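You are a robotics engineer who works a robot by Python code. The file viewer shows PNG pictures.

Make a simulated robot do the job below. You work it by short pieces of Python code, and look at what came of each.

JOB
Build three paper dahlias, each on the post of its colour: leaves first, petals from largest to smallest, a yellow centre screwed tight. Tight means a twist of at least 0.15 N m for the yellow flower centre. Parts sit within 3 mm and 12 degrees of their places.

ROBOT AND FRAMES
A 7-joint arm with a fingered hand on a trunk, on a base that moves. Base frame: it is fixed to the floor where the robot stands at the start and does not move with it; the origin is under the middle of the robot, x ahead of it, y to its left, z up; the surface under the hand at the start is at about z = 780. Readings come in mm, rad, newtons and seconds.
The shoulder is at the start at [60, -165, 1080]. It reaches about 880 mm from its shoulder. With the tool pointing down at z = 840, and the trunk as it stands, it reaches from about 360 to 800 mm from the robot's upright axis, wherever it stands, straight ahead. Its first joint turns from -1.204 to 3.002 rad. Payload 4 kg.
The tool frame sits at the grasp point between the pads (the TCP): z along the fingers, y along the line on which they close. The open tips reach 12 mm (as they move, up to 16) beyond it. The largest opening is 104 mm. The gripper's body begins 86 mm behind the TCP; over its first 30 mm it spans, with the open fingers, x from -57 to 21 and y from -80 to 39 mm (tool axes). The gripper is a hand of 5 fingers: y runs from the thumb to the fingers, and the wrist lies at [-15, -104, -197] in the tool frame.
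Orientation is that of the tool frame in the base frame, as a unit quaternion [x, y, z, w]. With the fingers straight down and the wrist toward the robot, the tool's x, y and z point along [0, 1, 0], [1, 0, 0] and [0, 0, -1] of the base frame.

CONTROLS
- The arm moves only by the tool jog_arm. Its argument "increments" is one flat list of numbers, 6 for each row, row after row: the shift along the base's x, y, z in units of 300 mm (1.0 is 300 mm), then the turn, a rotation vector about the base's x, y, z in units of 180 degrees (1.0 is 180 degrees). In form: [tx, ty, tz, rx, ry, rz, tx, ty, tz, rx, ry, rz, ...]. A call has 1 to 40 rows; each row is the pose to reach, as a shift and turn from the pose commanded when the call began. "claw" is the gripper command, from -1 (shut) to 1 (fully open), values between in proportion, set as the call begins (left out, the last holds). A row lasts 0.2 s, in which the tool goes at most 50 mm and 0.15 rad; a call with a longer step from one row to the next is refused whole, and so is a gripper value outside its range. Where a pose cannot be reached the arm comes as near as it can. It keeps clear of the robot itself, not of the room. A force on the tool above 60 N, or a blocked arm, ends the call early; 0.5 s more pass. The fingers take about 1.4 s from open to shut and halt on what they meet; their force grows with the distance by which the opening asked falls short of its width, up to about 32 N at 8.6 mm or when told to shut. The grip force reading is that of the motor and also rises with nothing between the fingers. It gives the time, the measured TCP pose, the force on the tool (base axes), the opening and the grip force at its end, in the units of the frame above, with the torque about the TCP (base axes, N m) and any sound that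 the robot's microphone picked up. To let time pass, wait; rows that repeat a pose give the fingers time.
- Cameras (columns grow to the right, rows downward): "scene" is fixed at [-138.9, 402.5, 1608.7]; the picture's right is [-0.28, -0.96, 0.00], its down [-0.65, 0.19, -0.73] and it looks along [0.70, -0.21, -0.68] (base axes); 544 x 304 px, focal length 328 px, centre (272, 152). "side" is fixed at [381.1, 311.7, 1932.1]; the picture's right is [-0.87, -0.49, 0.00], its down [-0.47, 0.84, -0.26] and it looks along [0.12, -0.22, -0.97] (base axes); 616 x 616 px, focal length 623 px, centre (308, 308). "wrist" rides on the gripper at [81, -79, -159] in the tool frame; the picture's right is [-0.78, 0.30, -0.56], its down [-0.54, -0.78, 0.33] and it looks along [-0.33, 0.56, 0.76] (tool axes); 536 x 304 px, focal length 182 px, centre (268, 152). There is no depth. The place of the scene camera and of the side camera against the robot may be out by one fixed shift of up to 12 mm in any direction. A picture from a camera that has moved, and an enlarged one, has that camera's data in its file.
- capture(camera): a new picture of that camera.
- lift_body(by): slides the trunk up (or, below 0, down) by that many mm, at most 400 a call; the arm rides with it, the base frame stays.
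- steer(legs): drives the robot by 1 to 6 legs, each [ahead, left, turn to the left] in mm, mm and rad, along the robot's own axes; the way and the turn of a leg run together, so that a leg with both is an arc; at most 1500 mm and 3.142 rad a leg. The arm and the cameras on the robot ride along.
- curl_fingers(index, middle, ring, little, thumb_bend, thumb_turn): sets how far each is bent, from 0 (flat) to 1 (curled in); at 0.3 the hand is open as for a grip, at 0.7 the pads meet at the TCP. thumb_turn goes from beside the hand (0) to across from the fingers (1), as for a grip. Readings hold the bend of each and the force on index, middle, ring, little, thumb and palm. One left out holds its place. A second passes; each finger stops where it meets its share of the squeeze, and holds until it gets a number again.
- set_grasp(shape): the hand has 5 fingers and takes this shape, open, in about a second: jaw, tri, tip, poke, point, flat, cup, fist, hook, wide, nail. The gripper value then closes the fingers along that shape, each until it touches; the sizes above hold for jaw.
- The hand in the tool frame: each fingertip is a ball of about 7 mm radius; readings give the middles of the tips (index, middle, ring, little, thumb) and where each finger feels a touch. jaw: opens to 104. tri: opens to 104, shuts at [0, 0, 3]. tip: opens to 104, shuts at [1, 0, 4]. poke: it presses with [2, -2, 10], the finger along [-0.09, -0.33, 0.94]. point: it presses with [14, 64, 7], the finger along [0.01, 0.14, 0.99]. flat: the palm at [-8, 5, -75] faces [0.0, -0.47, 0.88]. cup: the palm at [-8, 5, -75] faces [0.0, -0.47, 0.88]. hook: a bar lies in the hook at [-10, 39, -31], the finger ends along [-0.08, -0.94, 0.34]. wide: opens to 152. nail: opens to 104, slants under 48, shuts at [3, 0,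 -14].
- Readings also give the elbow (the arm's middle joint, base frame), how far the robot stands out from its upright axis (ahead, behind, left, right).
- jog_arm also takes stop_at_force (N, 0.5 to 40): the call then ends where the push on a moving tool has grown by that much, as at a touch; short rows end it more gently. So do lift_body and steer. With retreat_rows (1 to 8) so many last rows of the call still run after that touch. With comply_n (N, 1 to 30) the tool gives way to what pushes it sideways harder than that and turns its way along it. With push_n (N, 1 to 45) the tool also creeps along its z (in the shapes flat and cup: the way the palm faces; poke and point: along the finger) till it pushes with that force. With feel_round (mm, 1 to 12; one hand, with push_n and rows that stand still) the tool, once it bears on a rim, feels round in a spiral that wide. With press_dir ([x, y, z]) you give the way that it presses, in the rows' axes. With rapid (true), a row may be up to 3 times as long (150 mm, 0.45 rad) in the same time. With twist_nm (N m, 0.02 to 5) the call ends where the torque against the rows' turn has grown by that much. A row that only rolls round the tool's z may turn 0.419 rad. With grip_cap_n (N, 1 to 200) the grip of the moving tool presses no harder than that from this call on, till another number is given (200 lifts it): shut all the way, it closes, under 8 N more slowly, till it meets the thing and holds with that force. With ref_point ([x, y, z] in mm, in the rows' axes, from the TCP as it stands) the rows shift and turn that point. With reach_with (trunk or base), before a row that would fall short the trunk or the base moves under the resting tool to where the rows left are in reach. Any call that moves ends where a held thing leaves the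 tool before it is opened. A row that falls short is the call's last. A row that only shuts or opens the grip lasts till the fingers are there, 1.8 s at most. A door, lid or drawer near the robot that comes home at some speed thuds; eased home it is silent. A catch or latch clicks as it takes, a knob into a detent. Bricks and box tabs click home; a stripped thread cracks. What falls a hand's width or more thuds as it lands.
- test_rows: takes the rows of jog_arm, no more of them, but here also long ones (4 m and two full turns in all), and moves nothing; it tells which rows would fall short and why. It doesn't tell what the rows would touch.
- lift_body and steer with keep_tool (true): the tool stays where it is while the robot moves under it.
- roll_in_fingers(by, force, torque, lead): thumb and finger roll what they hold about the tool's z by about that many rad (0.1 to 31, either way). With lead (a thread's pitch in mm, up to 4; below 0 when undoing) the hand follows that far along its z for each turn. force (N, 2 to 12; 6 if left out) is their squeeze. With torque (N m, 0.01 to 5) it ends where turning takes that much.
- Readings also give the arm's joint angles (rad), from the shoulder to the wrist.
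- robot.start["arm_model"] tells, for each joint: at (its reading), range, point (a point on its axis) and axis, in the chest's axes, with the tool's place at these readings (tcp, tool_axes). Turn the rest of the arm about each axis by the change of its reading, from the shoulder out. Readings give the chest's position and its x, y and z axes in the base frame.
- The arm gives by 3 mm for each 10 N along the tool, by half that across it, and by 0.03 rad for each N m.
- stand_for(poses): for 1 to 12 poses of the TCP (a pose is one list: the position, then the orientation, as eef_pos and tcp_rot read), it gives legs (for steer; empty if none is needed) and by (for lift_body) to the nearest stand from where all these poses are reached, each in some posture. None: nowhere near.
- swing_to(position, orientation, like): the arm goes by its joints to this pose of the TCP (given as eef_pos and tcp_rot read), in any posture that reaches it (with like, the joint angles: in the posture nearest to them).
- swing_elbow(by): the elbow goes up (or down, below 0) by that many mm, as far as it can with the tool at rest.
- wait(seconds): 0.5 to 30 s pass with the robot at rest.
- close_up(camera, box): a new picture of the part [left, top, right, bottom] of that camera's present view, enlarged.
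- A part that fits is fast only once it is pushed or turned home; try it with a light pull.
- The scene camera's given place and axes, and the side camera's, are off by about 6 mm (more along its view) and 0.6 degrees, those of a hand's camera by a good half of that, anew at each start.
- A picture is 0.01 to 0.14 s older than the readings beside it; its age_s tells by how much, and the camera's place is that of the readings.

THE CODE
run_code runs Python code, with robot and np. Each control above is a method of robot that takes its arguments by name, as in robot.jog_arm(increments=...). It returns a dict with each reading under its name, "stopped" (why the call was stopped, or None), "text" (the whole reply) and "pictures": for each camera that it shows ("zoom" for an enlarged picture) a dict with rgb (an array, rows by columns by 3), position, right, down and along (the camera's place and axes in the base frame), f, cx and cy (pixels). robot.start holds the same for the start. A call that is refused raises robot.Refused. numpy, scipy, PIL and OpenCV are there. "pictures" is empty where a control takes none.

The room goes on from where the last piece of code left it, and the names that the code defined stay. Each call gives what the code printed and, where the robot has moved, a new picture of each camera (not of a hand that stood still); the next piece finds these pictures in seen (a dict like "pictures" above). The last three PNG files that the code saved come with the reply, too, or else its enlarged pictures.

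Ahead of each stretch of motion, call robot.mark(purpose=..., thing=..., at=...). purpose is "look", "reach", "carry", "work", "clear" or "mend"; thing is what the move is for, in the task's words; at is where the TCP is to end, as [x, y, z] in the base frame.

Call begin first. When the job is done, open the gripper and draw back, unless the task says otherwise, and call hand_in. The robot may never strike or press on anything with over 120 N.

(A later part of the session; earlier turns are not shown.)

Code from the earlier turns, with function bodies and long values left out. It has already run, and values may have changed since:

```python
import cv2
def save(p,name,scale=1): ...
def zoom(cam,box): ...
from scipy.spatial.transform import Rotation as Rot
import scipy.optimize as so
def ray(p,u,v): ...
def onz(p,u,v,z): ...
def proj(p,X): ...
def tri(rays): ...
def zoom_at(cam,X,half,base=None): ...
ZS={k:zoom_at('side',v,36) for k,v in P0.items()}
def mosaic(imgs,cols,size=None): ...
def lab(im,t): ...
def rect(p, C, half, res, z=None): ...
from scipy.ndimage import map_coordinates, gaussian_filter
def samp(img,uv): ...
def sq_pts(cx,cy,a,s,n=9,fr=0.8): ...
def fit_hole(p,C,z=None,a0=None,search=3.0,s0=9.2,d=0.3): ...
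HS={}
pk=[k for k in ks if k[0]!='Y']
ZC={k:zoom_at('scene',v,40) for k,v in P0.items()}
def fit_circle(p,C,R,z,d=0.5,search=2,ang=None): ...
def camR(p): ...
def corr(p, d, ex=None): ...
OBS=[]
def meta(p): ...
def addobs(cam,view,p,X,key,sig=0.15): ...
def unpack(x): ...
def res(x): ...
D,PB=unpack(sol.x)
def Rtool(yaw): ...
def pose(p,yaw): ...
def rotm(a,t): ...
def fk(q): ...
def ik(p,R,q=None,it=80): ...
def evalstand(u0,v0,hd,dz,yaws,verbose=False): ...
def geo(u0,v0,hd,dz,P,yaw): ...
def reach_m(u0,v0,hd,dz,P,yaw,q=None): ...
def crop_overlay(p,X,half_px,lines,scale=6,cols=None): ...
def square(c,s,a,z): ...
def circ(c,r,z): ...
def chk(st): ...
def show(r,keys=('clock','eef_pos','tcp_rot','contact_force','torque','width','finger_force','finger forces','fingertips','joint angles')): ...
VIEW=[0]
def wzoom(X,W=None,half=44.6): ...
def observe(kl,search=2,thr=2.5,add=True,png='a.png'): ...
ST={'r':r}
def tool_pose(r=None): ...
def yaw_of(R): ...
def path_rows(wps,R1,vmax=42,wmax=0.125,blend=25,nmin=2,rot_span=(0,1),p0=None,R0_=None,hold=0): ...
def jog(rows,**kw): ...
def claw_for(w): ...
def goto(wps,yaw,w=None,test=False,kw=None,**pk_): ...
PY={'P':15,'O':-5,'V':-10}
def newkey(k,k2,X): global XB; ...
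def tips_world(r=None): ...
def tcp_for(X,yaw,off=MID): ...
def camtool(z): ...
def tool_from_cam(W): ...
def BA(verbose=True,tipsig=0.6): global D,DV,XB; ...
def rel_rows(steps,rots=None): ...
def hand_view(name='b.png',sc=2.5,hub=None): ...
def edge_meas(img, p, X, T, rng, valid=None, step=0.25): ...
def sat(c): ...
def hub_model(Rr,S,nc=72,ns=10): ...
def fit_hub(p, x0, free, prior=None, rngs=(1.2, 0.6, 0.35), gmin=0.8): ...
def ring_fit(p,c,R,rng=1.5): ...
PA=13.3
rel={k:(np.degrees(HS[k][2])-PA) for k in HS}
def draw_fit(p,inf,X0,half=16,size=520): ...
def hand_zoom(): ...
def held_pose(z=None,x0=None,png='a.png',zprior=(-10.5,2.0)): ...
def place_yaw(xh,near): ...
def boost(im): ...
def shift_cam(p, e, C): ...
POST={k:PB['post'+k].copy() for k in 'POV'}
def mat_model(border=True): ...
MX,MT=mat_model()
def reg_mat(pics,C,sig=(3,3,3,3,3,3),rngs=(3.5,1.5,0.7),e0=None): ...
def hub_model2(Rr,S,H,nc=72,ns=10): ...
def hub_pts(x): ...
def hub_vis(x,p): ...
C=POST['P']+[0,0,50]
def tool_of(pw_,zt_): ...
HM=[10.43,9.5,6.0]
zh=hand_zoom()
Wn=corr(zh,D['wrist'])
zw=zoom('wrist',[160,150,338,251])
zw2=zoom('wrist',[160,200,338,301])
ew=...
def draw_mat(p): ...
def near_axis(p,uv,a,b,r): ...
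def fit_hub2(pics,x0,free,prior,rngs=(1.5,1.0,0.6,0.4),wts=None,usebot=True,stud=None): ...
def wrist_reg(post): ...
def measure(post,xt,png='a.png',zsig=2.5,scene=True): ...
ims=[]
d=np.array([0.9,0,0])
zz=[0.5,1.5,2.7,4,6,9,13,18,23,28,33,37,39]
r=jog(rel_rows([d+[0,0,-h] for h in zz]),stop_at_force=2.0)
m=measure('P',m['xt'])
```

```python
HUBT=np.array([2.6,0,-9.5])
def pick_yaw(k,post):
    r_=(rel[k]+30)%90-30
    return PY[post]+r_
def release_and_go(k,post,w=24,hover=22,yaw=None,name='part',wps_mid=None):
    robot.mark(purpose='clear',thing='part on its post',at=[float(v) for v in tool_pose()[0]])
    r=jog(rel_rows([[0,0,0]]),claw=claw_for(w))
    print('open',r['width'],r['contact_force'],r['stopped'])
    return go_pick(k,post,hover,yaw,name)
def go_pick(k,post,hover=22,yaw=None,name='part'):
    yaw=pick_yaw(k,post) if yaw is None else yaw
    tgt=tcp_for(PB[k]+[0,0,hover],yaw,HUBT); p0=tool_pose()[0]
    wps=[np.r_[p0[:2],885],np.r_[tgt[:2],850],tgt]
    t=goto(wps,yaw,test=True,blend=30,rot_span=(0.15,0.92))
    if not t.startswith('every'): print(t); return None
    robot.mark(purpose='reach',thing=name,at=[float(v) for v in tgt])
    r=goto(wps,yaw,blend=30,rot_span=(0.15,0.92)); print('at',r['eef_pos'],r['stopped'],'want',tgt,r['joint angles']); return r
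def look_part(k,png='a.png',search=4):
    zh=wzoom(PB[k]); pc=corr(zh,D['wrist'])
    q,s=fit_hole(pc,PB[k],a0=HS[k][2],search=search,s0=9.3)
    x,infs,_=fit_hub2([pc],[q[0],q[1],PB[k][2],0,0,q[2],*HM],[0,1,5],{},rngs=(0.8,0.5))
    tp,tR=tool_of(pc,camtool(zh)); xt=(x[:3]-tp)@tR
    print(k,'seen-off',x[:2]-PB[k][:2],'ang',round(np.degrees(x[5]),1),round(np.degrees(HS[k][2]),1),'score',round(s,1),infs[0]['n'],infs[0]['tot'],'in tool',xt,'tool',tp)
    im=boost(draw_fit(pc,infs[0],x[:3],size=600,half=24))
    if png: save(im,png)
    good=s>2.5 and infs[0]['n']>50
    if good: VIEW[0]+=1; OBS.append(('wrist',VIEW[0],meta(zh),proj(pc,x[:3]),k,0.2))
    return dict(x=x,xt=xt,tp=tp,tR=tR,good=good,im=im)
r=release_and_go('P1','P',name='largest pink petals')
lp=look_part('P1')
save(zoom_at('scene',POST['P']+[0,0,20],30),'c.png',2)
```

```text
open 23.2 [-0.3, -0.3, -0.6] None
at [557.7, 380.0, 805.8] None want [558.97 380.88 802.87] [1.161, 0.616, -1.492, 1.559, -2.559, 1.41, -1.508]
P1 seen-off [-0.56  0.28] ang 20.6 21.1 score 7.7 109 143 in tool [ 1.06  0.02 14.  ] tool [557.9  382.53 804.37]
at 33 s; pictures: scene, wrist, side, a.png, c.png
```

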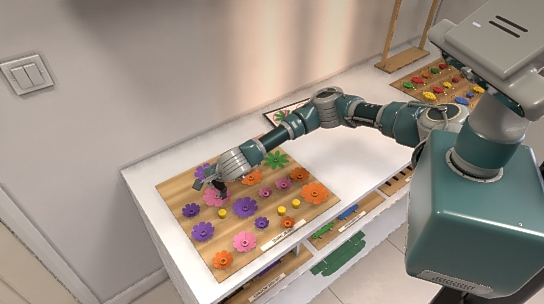

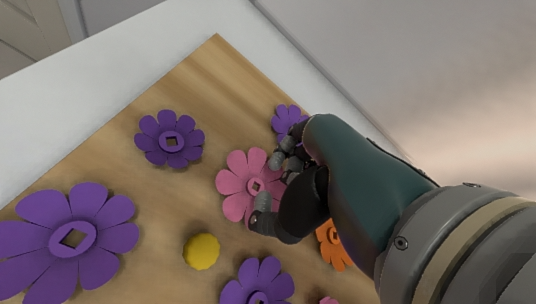

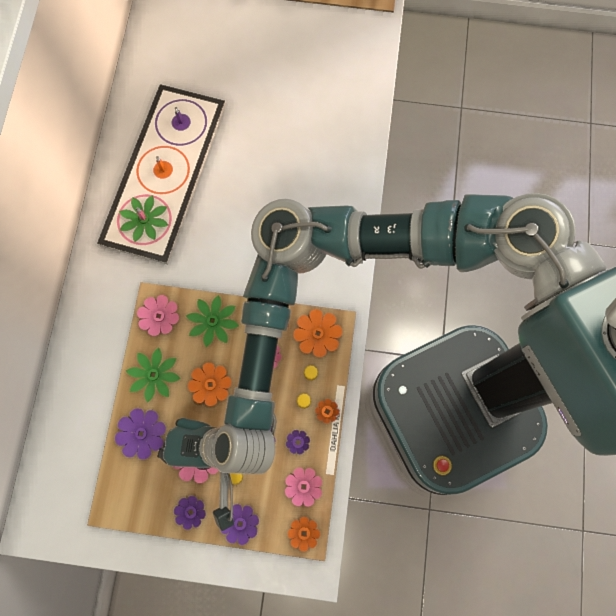

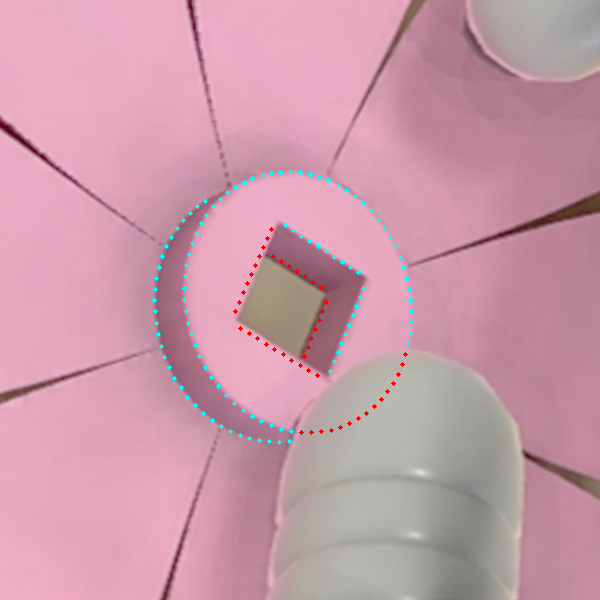

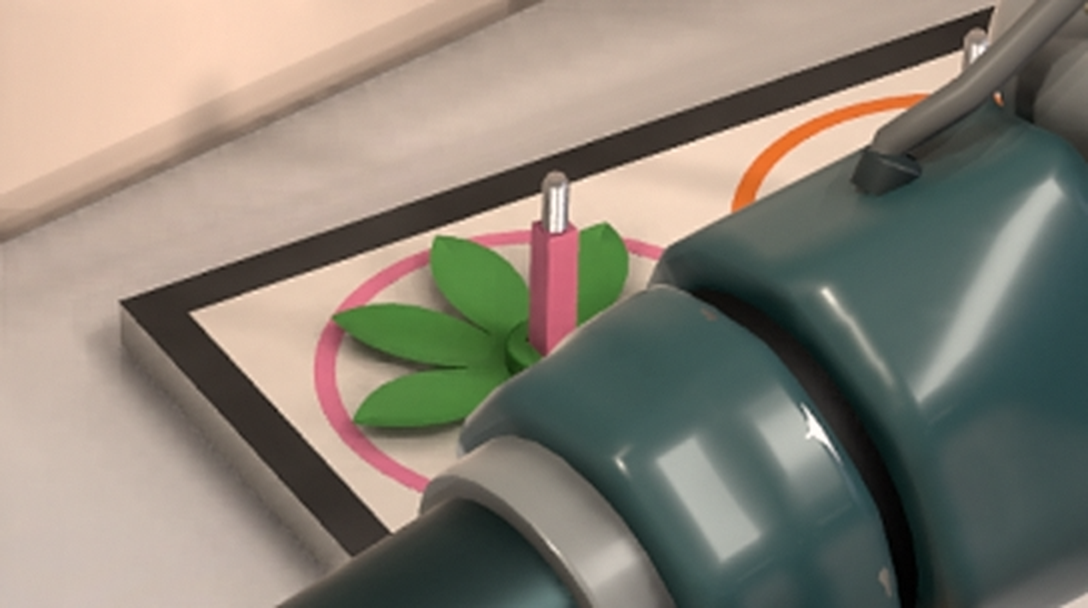

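```python
def descend(lp,name,gx=2.4,gy=0.0,pre=3.0):
    d=lp['tR']@(lp['xt']-np.array([gx,gy,-9.5])); dz=-d[2]-pre; dxy=np.r_[d[:2],0]
    robot.mark(purpose='reach',thing=name,at=[float(v) for v in lp['tp']+d])
    n=max(3,int(np.ceil(dz/6))+1); t=np.arange(1,n+1)/n; s=t*t*(3-2*t)
    r=jog(rel_rows([dxy*min(1,1.8*si)+[0,0,-dz*si] for si in s]))
    r=jog(rel_rows([[0,0,0]]*4),push_n=3)
    print('down',r['eef_pos'],r['contact_force'],r['finger forces'],r.get('touch'),r['stopped'])
    return r
r=descend(lp,'largest pink petals'); print(r['text'])
def hub_in_tool_flat(k,png='a.png'):
    zh=hand_zoom(); pc=corr(zh,D['wrist']); tp,tR=tool_of(pc,camtool(zh))
    q,s=fit_hole(pc,PB[k],a0=HS[k][2],search=3,s0=9.3)
    x,infs,_=fit_hub2([pc],[q[0],q[1],PB[k][2],0,0,q[2],*HM],[0,1,5],{},rngs=(0.8,0.5))
    print('tool',tp,'hub in tool',(x[:3]-tp)@tR)
    if png: save(boost(draw_fit(pc,infs[0],x[:3],size=700,half=26)),png)
hub_in_tool_flat('P1')
```

```text
down [558.2, 381.3, 783.3] [-0.9, -0.4, 2.6] [2.0, 0.1, 0.0, 0.1, 0.8, 0.0] [[5.5, 22.9, -7.4], None, None, None, [-2.5, -41.7, -11.4]] None
clock: 36.4
eef_pos: [558.2, 381.3, 783.3]
tcp_rot: [0.555, 0.832, -0.002, -0.003]
contact_force: [-0.9, -0.4, 2.6]
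mean force: [-0.19, -0.32, 2.53]
torque: [0.03, -0.02, 0.05]
width: 23.5
finger_force: 0.0
shape: nail
bend: [0.71, 0.93, 0.95, 0.96, 0.5, 1.0]
finger forces: [2.0, 0.1, 0.0, 0.1, 0.8, 0.0]
fingertips: [[1.9, 19.3, -14.0], [-8.4, -3.4, -46.8], [-24.5, -6.7, -54.7], [-34.9, -8.1, -61.7], [2.4, -20.2, -14.3]]
touch: [[5.5, 22.9, -7.4], -, -, -, [-2.5, -41.7, -11.4]]
joint angles: [1.129, 0.606, -1.508, 1.524, -2.587, 1.368, -1.492]
elbow: [550.2, 26.1, 1054.2]
joints allow a turn about the tool's z of: [1.745, -1.047]
trunk travel left (down, up): [-670.0, 240.0]
robot x, y, heading: [82.3, -44.2, 0.965]
stands out: [677.0, 240.0, 240.0, 414.0]
chest position: [87.0, -45.4, 1177.6]
chest axes: [[0.5723, 0.8201, -0.0026], [-0.82, 0.5723, 0.0021], [0.0032, 0.0009, 1.0]]
tool [557.37 380.6  782.71] hub in tool [ 2.18  0.61 -7.65]
at 36 s; pictures: scene, wrist, side, a.png
```

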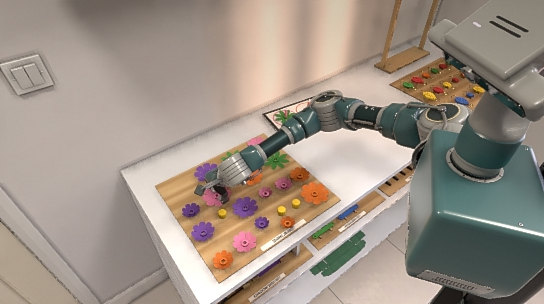

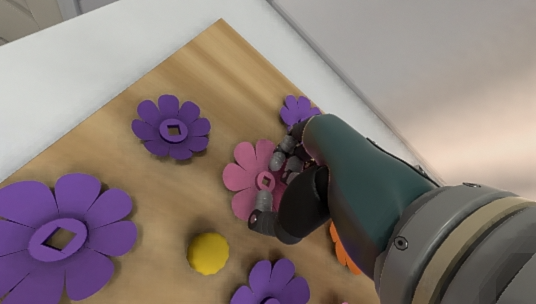

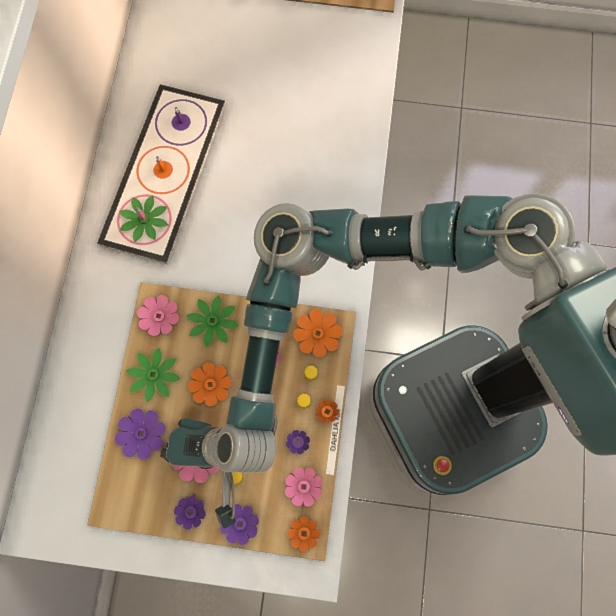

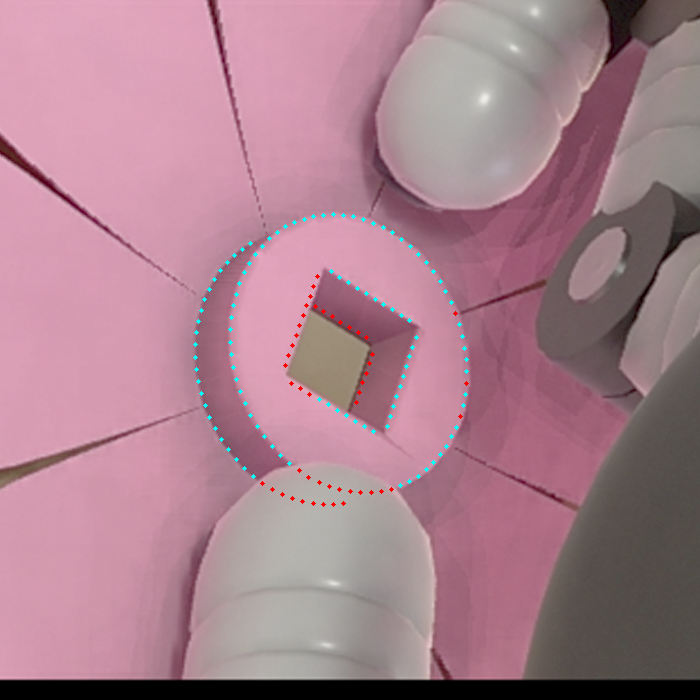

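```python
def colmask(im,k):
    hsv=cv2.cvtColor(im,cv2.COLOR_RGB2HSV).astype(int); h,s,v=hsv[...,0],hsv[...,1],hsv[...,2]
    if k[0]=='G': return (h>35)&(h<85)&(s>60)
    if k[0]=='P': return (h>150)&(h<179)&(s>60)
    if k[0]=='V': return (h>120)&(h<152)&(s>60)
    if k[0]=='O': return (h<14)&(s>165)
    if k[0]=='Y': return (h>17)&(h<32)&(s>170)
def outline(p,k,C,res=0.2,half=62):
    im=rect(p,C,half,res); m=colmask(im,k).astype(np.uint8)
    m=cv2.morphologyEx(m,cv2.MORPH_OPEN,np.ones((3,3)))
    n,labm=cv2.connectedComponents(m); c=int(half/res); rr=int(7.5/res)
    l=np.bincount(labm[c-rr:c+rr,c-rr:c+rr][m[c-rr:c+rr,c-rr:c+rr]>0]).argmax()
    cs,_=cv2.findContours((labm==l).astype(np.uint8),cv2.RETR_EXTERNAL,cv2.CHAIN_APPROX_NONE); cc=max(cs,key=len)[:,0]
    return np.c_[-((cc[:,1]+.5)*res-half),-((cc[:,0]+.5)*res-half)]
GEO={}
for k in pk:
    C=PB[k]; out=[]
    for cam,Z in (('side',ZS),('scene',ZC)):
        p=corr(Z[k],D[cam]); P=outline(p,k,C); sl=(C-p['position'])[:2]/(p['position'][2]-C[2])
        hull=P[cv2.convexHull(P.astype(np.float32),returnPoints=False)[:,0]]
        # support function fit
        th=np.radians(np.arange(0,360,2)); N=np.c_[np.cos(th),np.sin(th)]; s=(hull@N.T).max(0)
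        A=np.c_[np.ones(len(th)),N,np.cos(8*th),np.sin(8*th)]
        f=so.least_squares(lambda w:A@w-s,np.linalg.lstsq(A,s,rcond=None)[0],loss='cauchy',f_scale=.4).x
        out.append((f[0]+np.hypot(f[3],f[4]),f[1:3]@sl/(sl@sl),np.degrees(np.arctan2(f[4],f[3]))/8,P,sl))
    GEO[k]=dict(R=out[0][0],h=out[1][1],a=out[0][2],P=out[0][3]-out[0][4]*out[1][1])
    print(k,'R',round(out[0][0],1),round(out[1][0],1),'rim above hub top',round(out[1][1],1),'petal dir',round(out[0][2],1),'vs hole',round((out[0][2]-np.degrees(HS[k][2]))%45,1))
im=np.full((1000,1000,3),255,np.uint8)
def topx(P): P=np.atleast_2d(P); return np.c_[(560-P[:,1])*1.85,(820-P[:,0])*1.85].astype(np.int32)
for k in pk:
    if k=='G3': continue
    cv2.polylines(im,[topx(GEO[k]['P']+PB[k][:2])],True,(0,0,0),1,cv2.LINE_AA); cv2.putText(im,k,tuple(int(v) for v in topx(PB[k][:2])[0]),0,0.6,(200,0,0),2)
for k in ('Y1','Y2','Y3'): cv2.circle(im,tuple(int(v) for v in topx(PB[k][:2])[0]),24,(200,160,0),2)
save(im,'a.png')
```

```text
G1 R 52.1 51.9 rim above hub top -2.8 petal dir 18.2 vs hole 0.2
G2 R 52.1 51.9 rim above hub top -2.8 petal dir 21.1 vs hole 0.0
G3 R 52.1 52.0 rim above hub top -2.7 petal dir 21.1 vs hole 0.1
O1 R 46.4 46.9 rim above hub top 1.3 petal dir -10.5 vs hole 22.7
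O2 R 40.4 41.0 rim above hub top 4.0 petal dir -9.7 vs hole 0.0
O3 R 34.5 34.7 rim above hub top 5.9 petal dir -1.5 vs hole 22.5
O4 R 28.4 28.7 rim above hub top 6.8 petal dir -16.8 vs hole 0.1
O5 R 22.2 22.7 rim above hub top 6.8 petal dir -20.8 vs hole 22.5
P1 R 46.2 46.4 rim above hub top 1.4 petal dir -1.4 vs hole 22.6
P2 R 40.3 40.5 rim above hub top 4.5 petal dir 18.1 vs hole 0.1
P3 R 34.2 34.4 rim above hub top 6.4 petal dir 4.2 vs hole 22.6
P4 R 28.2 28.4 rim above hub top 7.2 petal dir 21.0 vs hole 45.0
P5 R 22.1 22.2 rim above hub top 7.2 petal dir -2.8 vs hole 22.6
V1 R 46.1 46.1 rim above hub top 1.5 petal dir -1.4 vs hole 22.4
V2 R 40.2 40.3 rim above hub top 4.3 petal dir 21.0 vs hole 0.1
V3 R 34.2 34.3 rim above hub top 6.3 petal dir -1.4 vs hole 22.7
V4 R 28.2 28.2 rim above hub top 7.4 petal dir 20.6 vs hole 0.2
V5 R 22.1 22.1 rim above hub top 7.1 petal dir -1.5 vs hole 22.7
at 36 s; pictures: a.png
```

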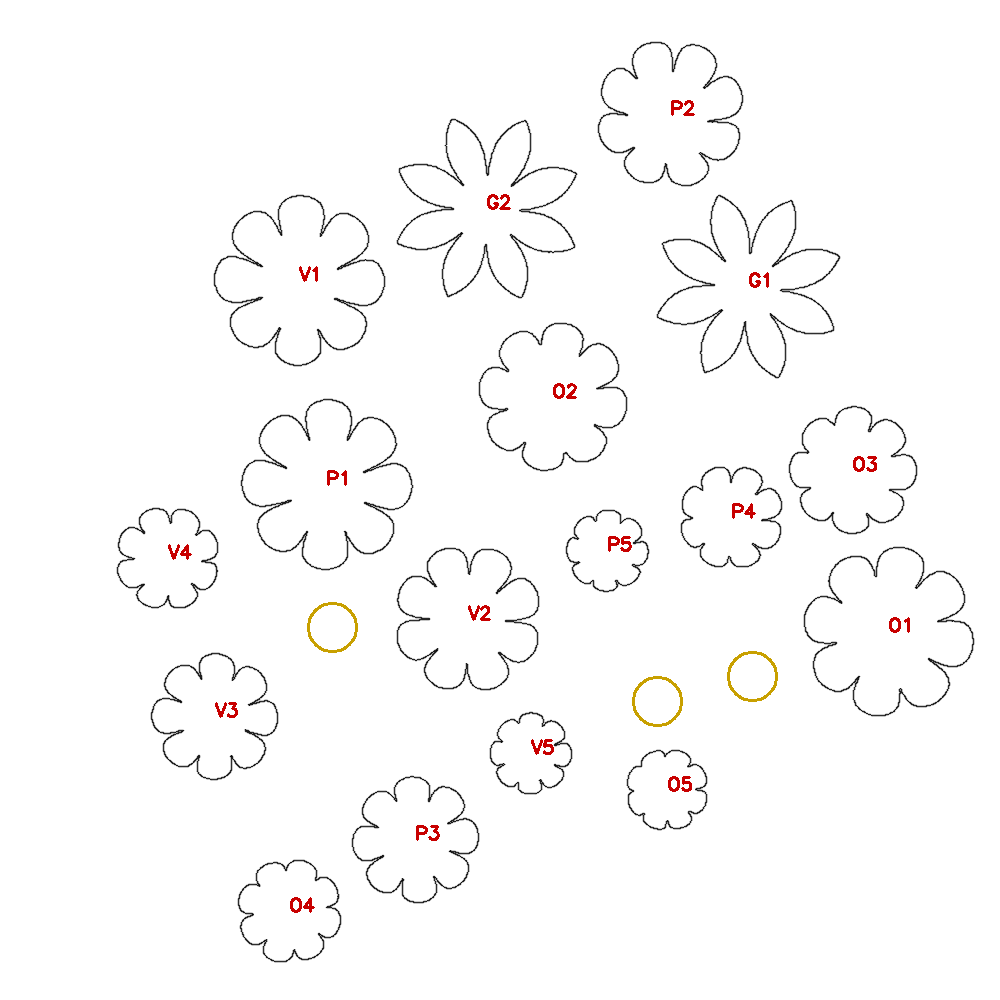

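```python
robot.mark(purpose='mend',thing='largest pink petals',at=[557,381,815])
p0=tool_pose()[0]
r=goto([p0+[0,0,32]],21.1,vmax=14)
r=robot.set_grasp(shape='tip'); ST['r']=r; print(r['text'])
for k in ('P1','P2','P3','P4','P5'):
    P=GEO[k]['P']; a=np.radians(GEO[k]['a']+22.5); out=[]
    for j in range(8):
        n=np.array([np.cos(a+j*np.pi/4),np.sin(a+j*np.pi/4)]); al=P@n; pe=np.abs(P@[-n[1],n[0]]); mm=pe<7.5
        dd=al[mm]+np.sqrt(7.5**2-pe[mm]**2); i=dd.argmax(); out.append((dd[i],al[mm][i],pe[mm][i]))
    print(k,'ball centre, contact along, across',np.median(out,0))
lp=look_part('P1')
z=zoom('wrist',[170,110,348,270]); save(z,'b.png',2.5)
```

```text
clock: 38.4
eef_pos: [557.5, 379.3, 813.9]
tcp_rot: [0.564, 0.826, 0.0, -0.001]
contact_force: [-0.3, 0.4, 0.0]
torque: [-0.05, -0.01, 0.0]
width: 94.6
finger_force: 0.1
shape: tip
bend: [0.32, 0.93, 0.95, 0.96, 0.34, 0.98]
finger forces: [0.0, 0.1, 0.0, 0.0, 0.0, 0.0]
fingertips: [[-0.3, 54.3, 4.1], [-8.4, -3.4, -46.8], [-24.5, -6.7, -54.7], [-34.9, -8.1, -61.7], [1.0, -58.4, 1.8]]
joint angles: [1.171, 0.62, -1.491, 1.574, -2.553, 1.44, -1.489]
elbow: [552.4, 22.7, 1066.0]
trunk travel left (down, up): [-670.0, 240.0]
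robot x, y, heading: [82.3, -44.2, 0.965]
stands out: [676.0, 240.0, 240.0, 418.0]
chest position: [87.4, -45.2, 1177.6]
chest axes: [[0.5724, 0.82, -0.0029], [-0.82, 0.5724, 0.0023], [0.0035, 0.0011, 1.0]]
P1 ball centre, contact along, across [47.25 41.24  4.54]
P2 ball centre, contact along, across [42.61 36.41  4.16]
P3 ball centre, contact along, across [37.83 31.32  3.78]
P4 ball centre, contact along, across [32.92 26.28  3.49]
P5 ball centre, contact along, across [27.91 20.86  2.76]
P1 seen-off [ 1.07 -0.93] ang 23.8 21.1 score 7.7 123 157 in tool [ 1.89  1.44 22.57] tool [558.44 379.97 812.93]
at 39 s; pictures: scene, wrist, side, a.png, b.png
```

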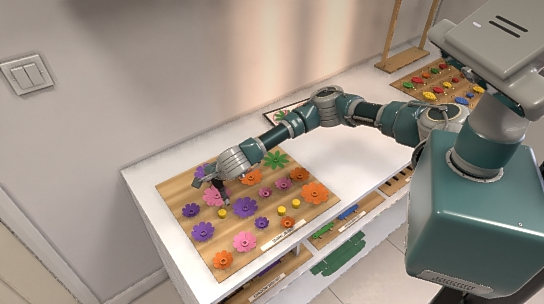

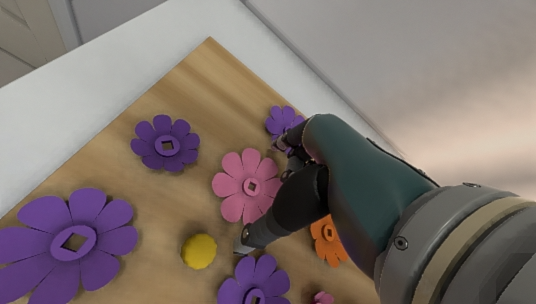

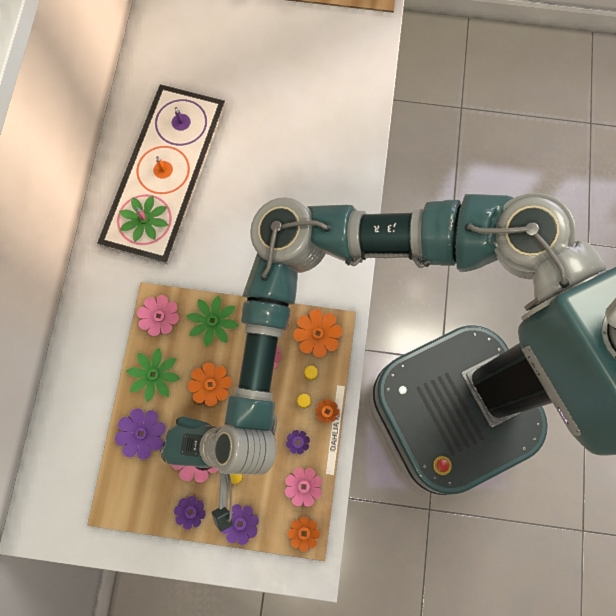

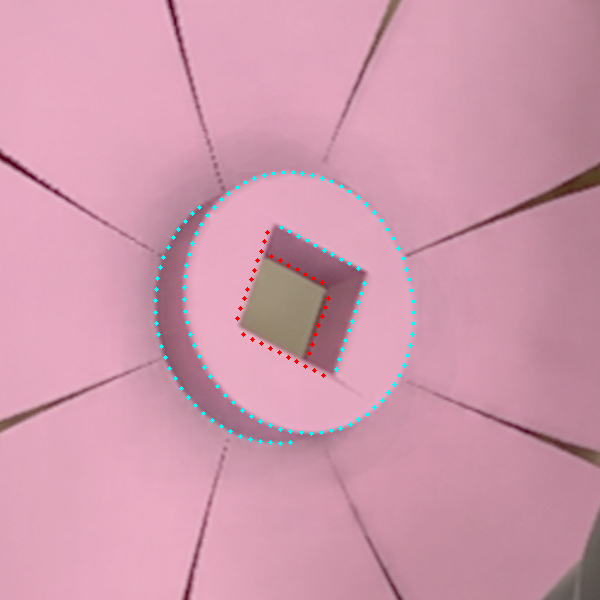

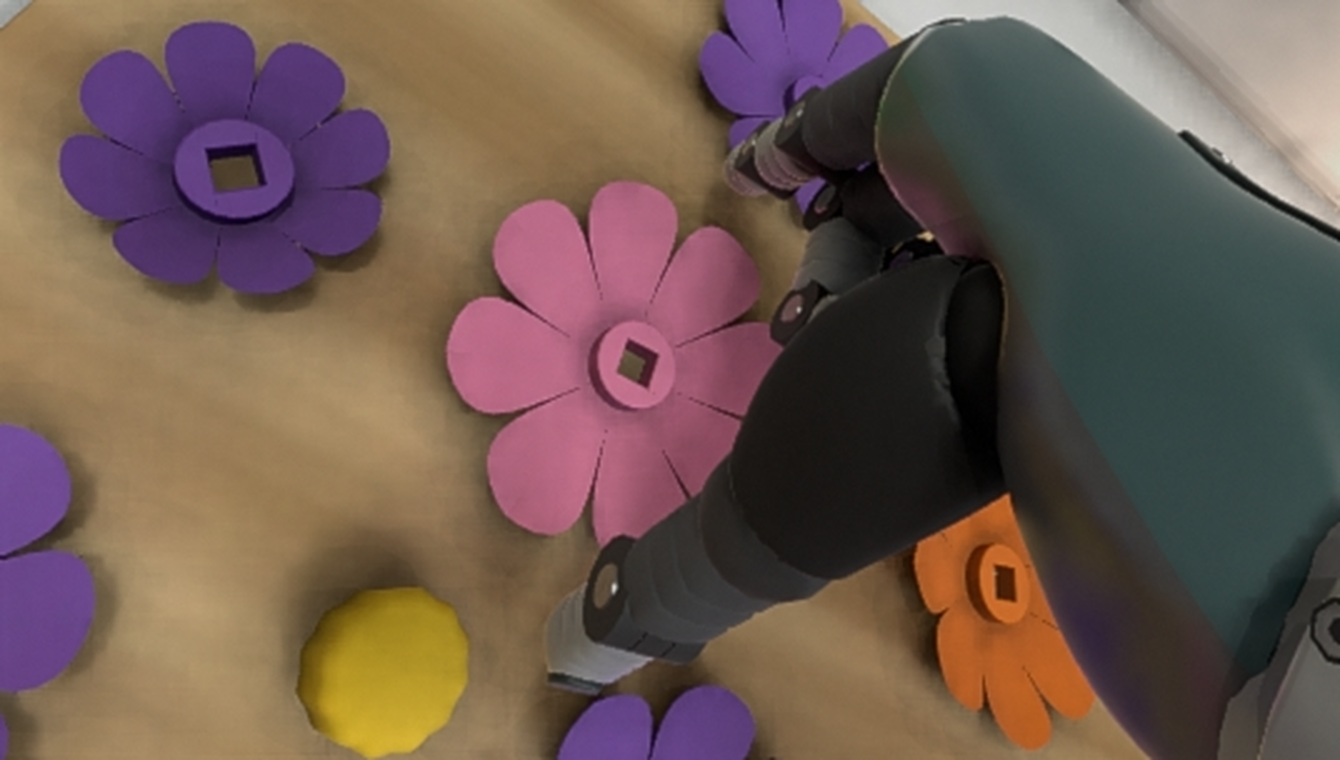

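```python
def lower_on(lp,k,gz,gx=0.4,gy=-0.3,w=None,dyaw=0.0,touch=False,name='petals'):
    d=lp['tR']@(lp['xt']-np.array([gx,gy,gz])); dz=-d[2]; dxy=np.r_[d[:2],0]
    robot.mark(purpose='reach',thing=name,at=[float(v) for v in lp['tp']+d])
    n=max(3,int(np.ceil(dz/6))+1); t=np.arange(1,n+1)/n; s=t*t*(3-2*t)
    steps=[dxy*min(1,2.2*si)+[0,0,-dz*si] for si in s]; rots=[[0,0,np.radians(dyaw)*min(1,2.2*si)] for si in s]
    kw={}
    if touch:
        for e in (1,2,3,4,5): steps.append(steps[n-1]+[0,0,-e]); rots.append(rots[-1])
    kw['stop_at_force']=2.5
    if w: kw['claw']=claw_for(w)
    r=jog(rel_rows(steps,rots),**kw)
    print('down',r['eef_pos'],r['contact_force'],r['finger forces'],r.get('touch'),r['stopped'],r['fingertips'][0],r['fingertips'][4])
    return r
dyaw=np.degrees(lp['x'][5])-yaw_of(Rot.from_matrix(lp['tR'])); print(dyaw)
r=lower_on(lp,'P1',4.0,w=92,dyaw=dyaw,touch=True,name='largest pink petals')
hub_in_tool_flat('P1')
z=zoom('wrist',[170,110,348,270]); save(z,'b.png',2.5)
```

```text
2.54603853923874
down [559.4, 382.2, 796.2] [0.2, 1.0, 1.2] [0.4, 0.0, 0.1, 0.0, 0.2, 0.1] [[0.7, 52.2, 10.7], None, None, None, None] stopped in row 7: the force on the tool changed by as much as was asked; the commanded pose now lies on the row's line, as far along as the tool got [-0.2, 52.2, 3.9] [-0.2, -55.6, 2.4]
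tool [559.53 383.01 794.45] hub in tool [ 0.6  -1.29  4.08]
at 41 s; pictures: scene, wrist, side, a.png, b.png
```

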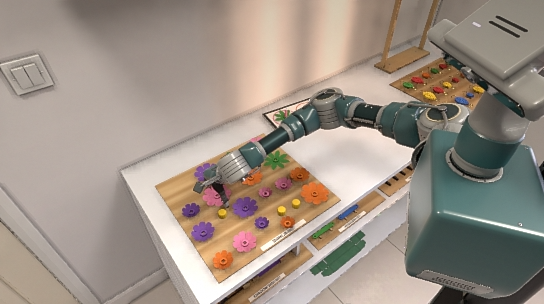

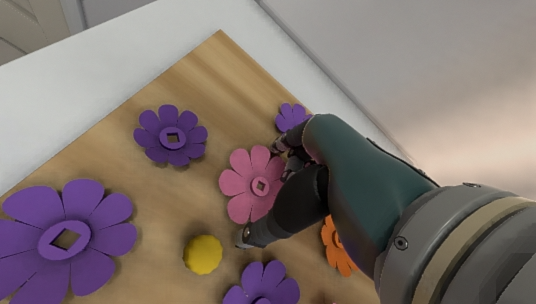

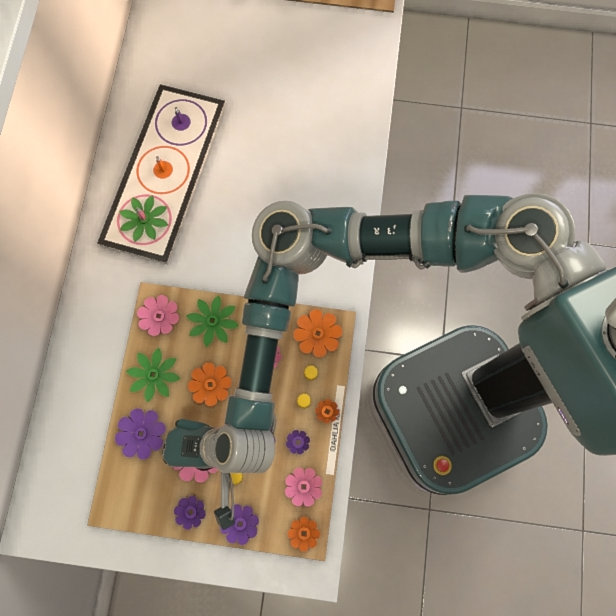

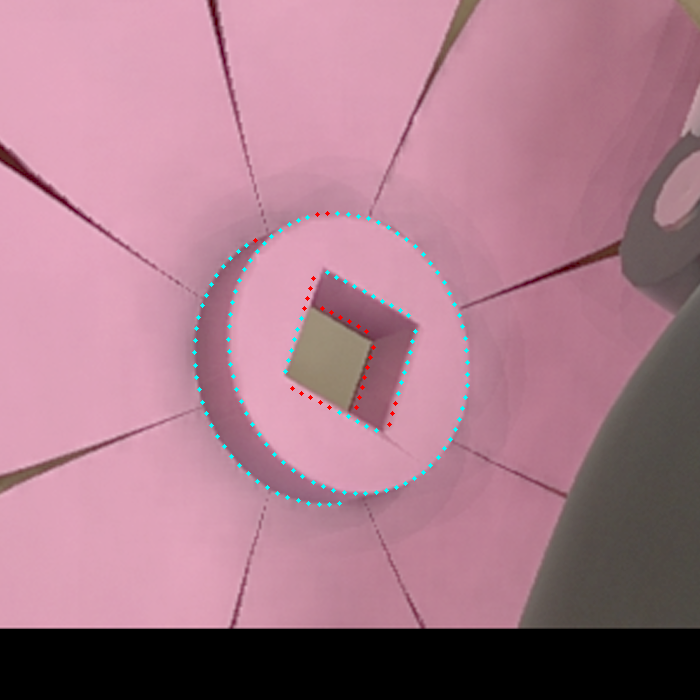

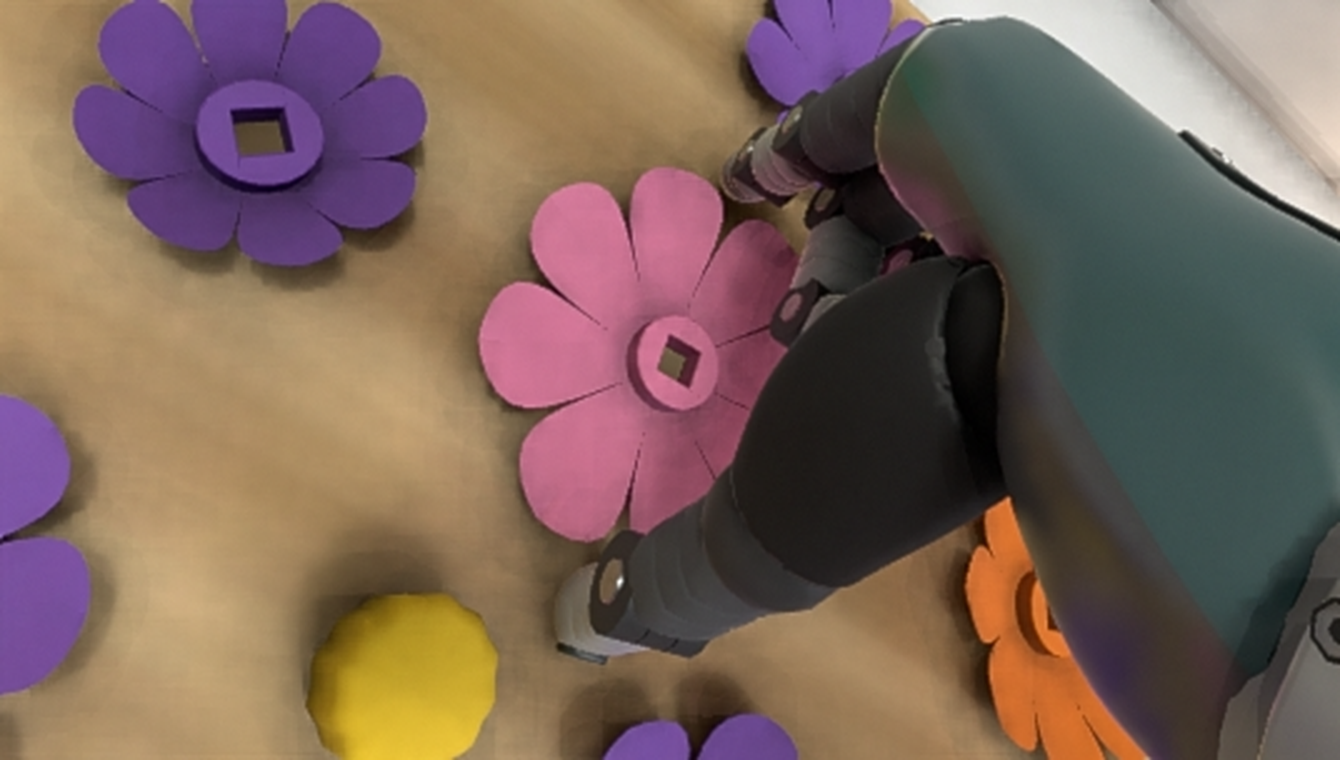

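```python
r=jog(rel_rows([[0,0,0]]*3),claw=-1,grip_cap_n=5); print(r['text'])
hub_in_tool_flat('P1')
z=zoom('wrist',[170,110,348,270]); save(z,'b.png',2.5)
```

```text
clock: 41.6
eef_pos: [557.6, 383.3, 797.8]
tcp_rot: [0.548, 0.836, 0.0, 0.0]
contact_force: [-0.4, -0.9, 3.6]
mean force: [0.05, -0.09, 1.25]
torque: [-0.06, 0.13, 0.02]
width: 80.7
finger_force: 4.6
shape: tip
bend: [0.35, 0.94, 0.95, 0.97, 0.44, 0.99]
finger forces: [0.9, 0.0, 0.1, 0.0, 3.3, 0.0]
fingertips: [[-0.1, 50.6, 4.4], [-9.4, -4.2, -48.3], [-24.7, -7.1, -55.4], [-36.6, -7.0, -63.6], [0.6, -41.5, 2.2]]
touch: [[0.6, 46.1, 5.9], -, -, -, [3.3, -43.6, 9.1]]
joint angles: [1.154, 0.613, -1.506, 1.543, -2.571, 1.384, -1.513]
elbow: [550.5, 23.6, 1060.4]
joints allow a turn about the tool's z of: [1.745, -1.047]
trunk travel left (down, up): [-672.0, 238.0]
robot x, y, heading: [82.3, -44.2, 0.965]
stands out: [675.0, 240.0, 240.0, 416.0]
chest position: [86.9, -45.6, 1177.6]
chest axes: [[0.5723, 0.82, -0.0025], [-0.82, 0.5723, 0.0021], [0.0032, 0.0008, 1.0]]
tool [559.34 383.03 795.45] hub in tool [1.68 1.09 5.08]
at 42 s; pictures: scene, wrist, side, a.png, b.png
```

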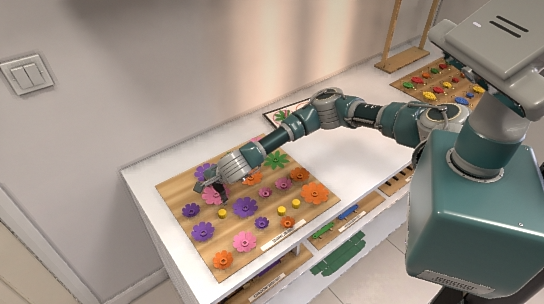

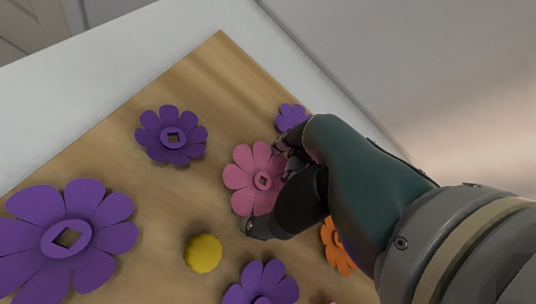

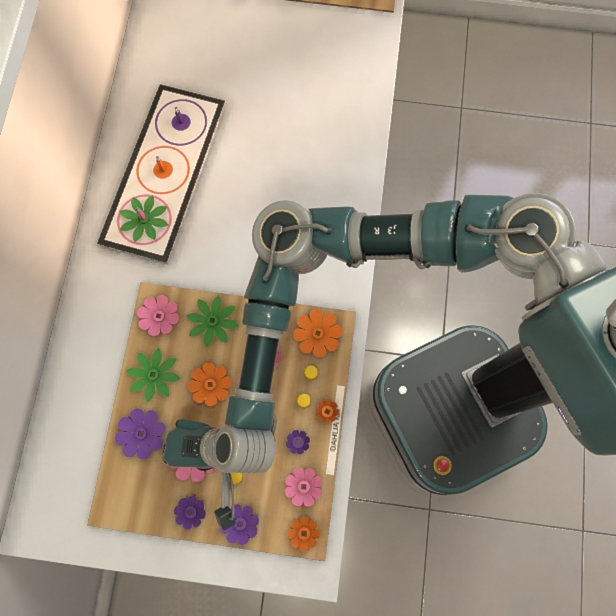

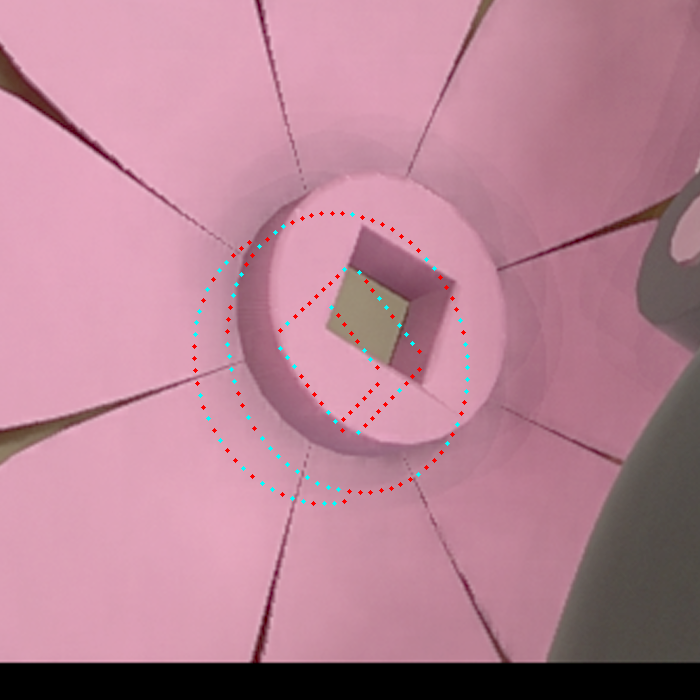

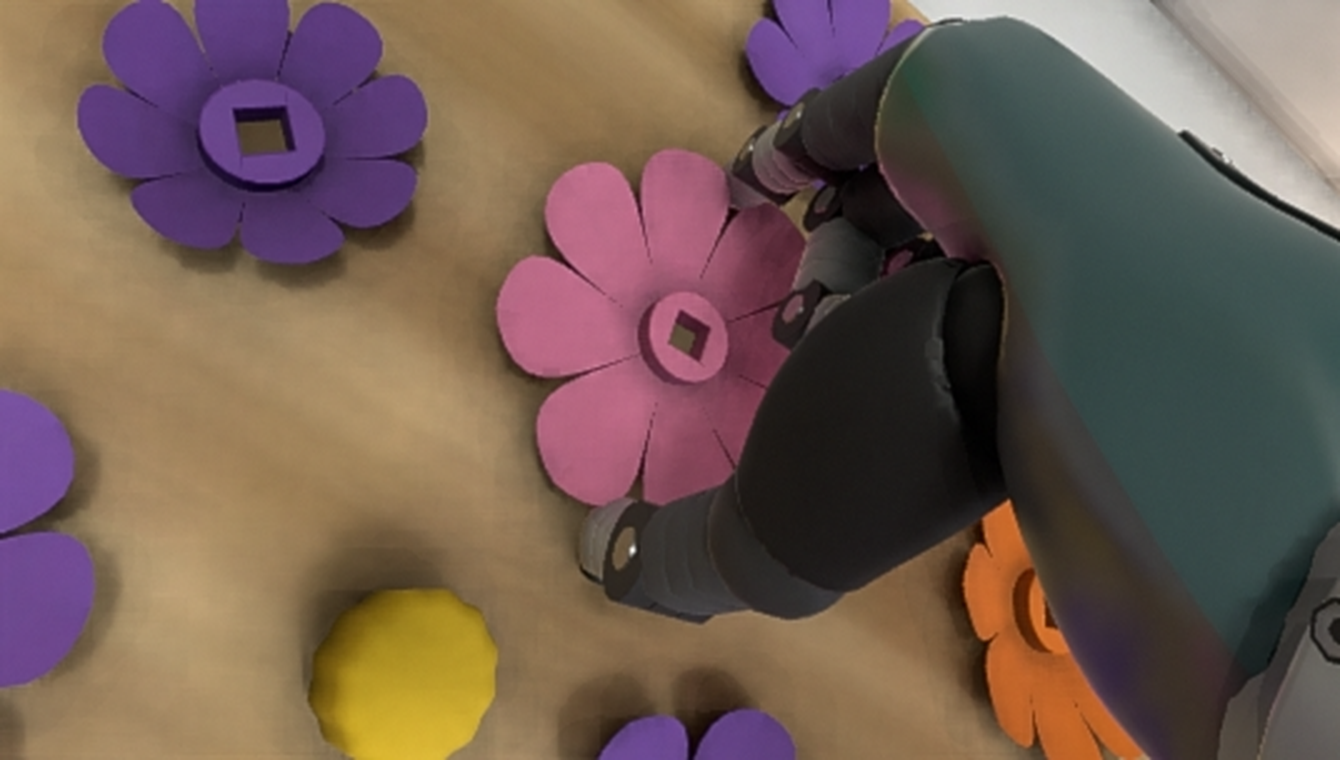

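```python
robot.mark(purpose='carry',thing='largest pink petals',at=[558,383,825])
r=jog(rel_rows([[0,0,h] for h in (0.3,0.6,0.8,1.0,1.2,2,5,11,19,26,30)])); print(r['text'])
z=zoom('wrist',[170,110,348,270]); save(z,'b.png',2.5)
save(zoom_at('scene',PB['P1']+[0,0,25],30),'c.png',2)
```

```text
clock: 44.2
eef_pos: [558.4, 382.7, 826.9]
tcp_rot: [0.548, 0.836, 0.001, 0.001]
contact_force: [-0.2, 1.2, 0.3]
torque: [0.01, 0.04, -0.01]
width: 77.2
finger_force: 4.8
shape: tip
bend: [0.37, 1.0, 1.0, 1.0, 0.46, 1.0]
finger forces: [3.6, 0.0, 0.0, 0.0, 3.4, 0.1]
fingertips: [[0.1, 48.0, 5.3], [-9.2, -3.7, -57.4], [-24.2, -6.2, -63.0], [-36.8, -5.9, -69.0], [0.3, -37.3, 2.5]]
touch: [[0.5, 44.8, 3.5], -, -, -, [0.1, -34.3, 1.8]]
joint angles: [1.197, 0.63, -1.489, 1.588, -2.534, 1.433, -1.532]
elbow: [558.7, 21.3, 1072.2]
joints allow a turn about the tool's z of: [1.92, -1.047]
trunk travel left (down, up): [-672.0, 238.0]
robot x, y, heading: [82.3, -44.2, 0.965]
stands out: [675.0, 240.0, 240.0, 421.0]
chest position: [87.3, -45.3, 1177.6]
chest axes: [[0.5724, 0.82, -0.0029], [-0.82, 0.5724, 0.0022], [0.0035, 0.0011, 1.0]]
at 44 s; pictures: scene, wrist, side, b.png, c.png
```

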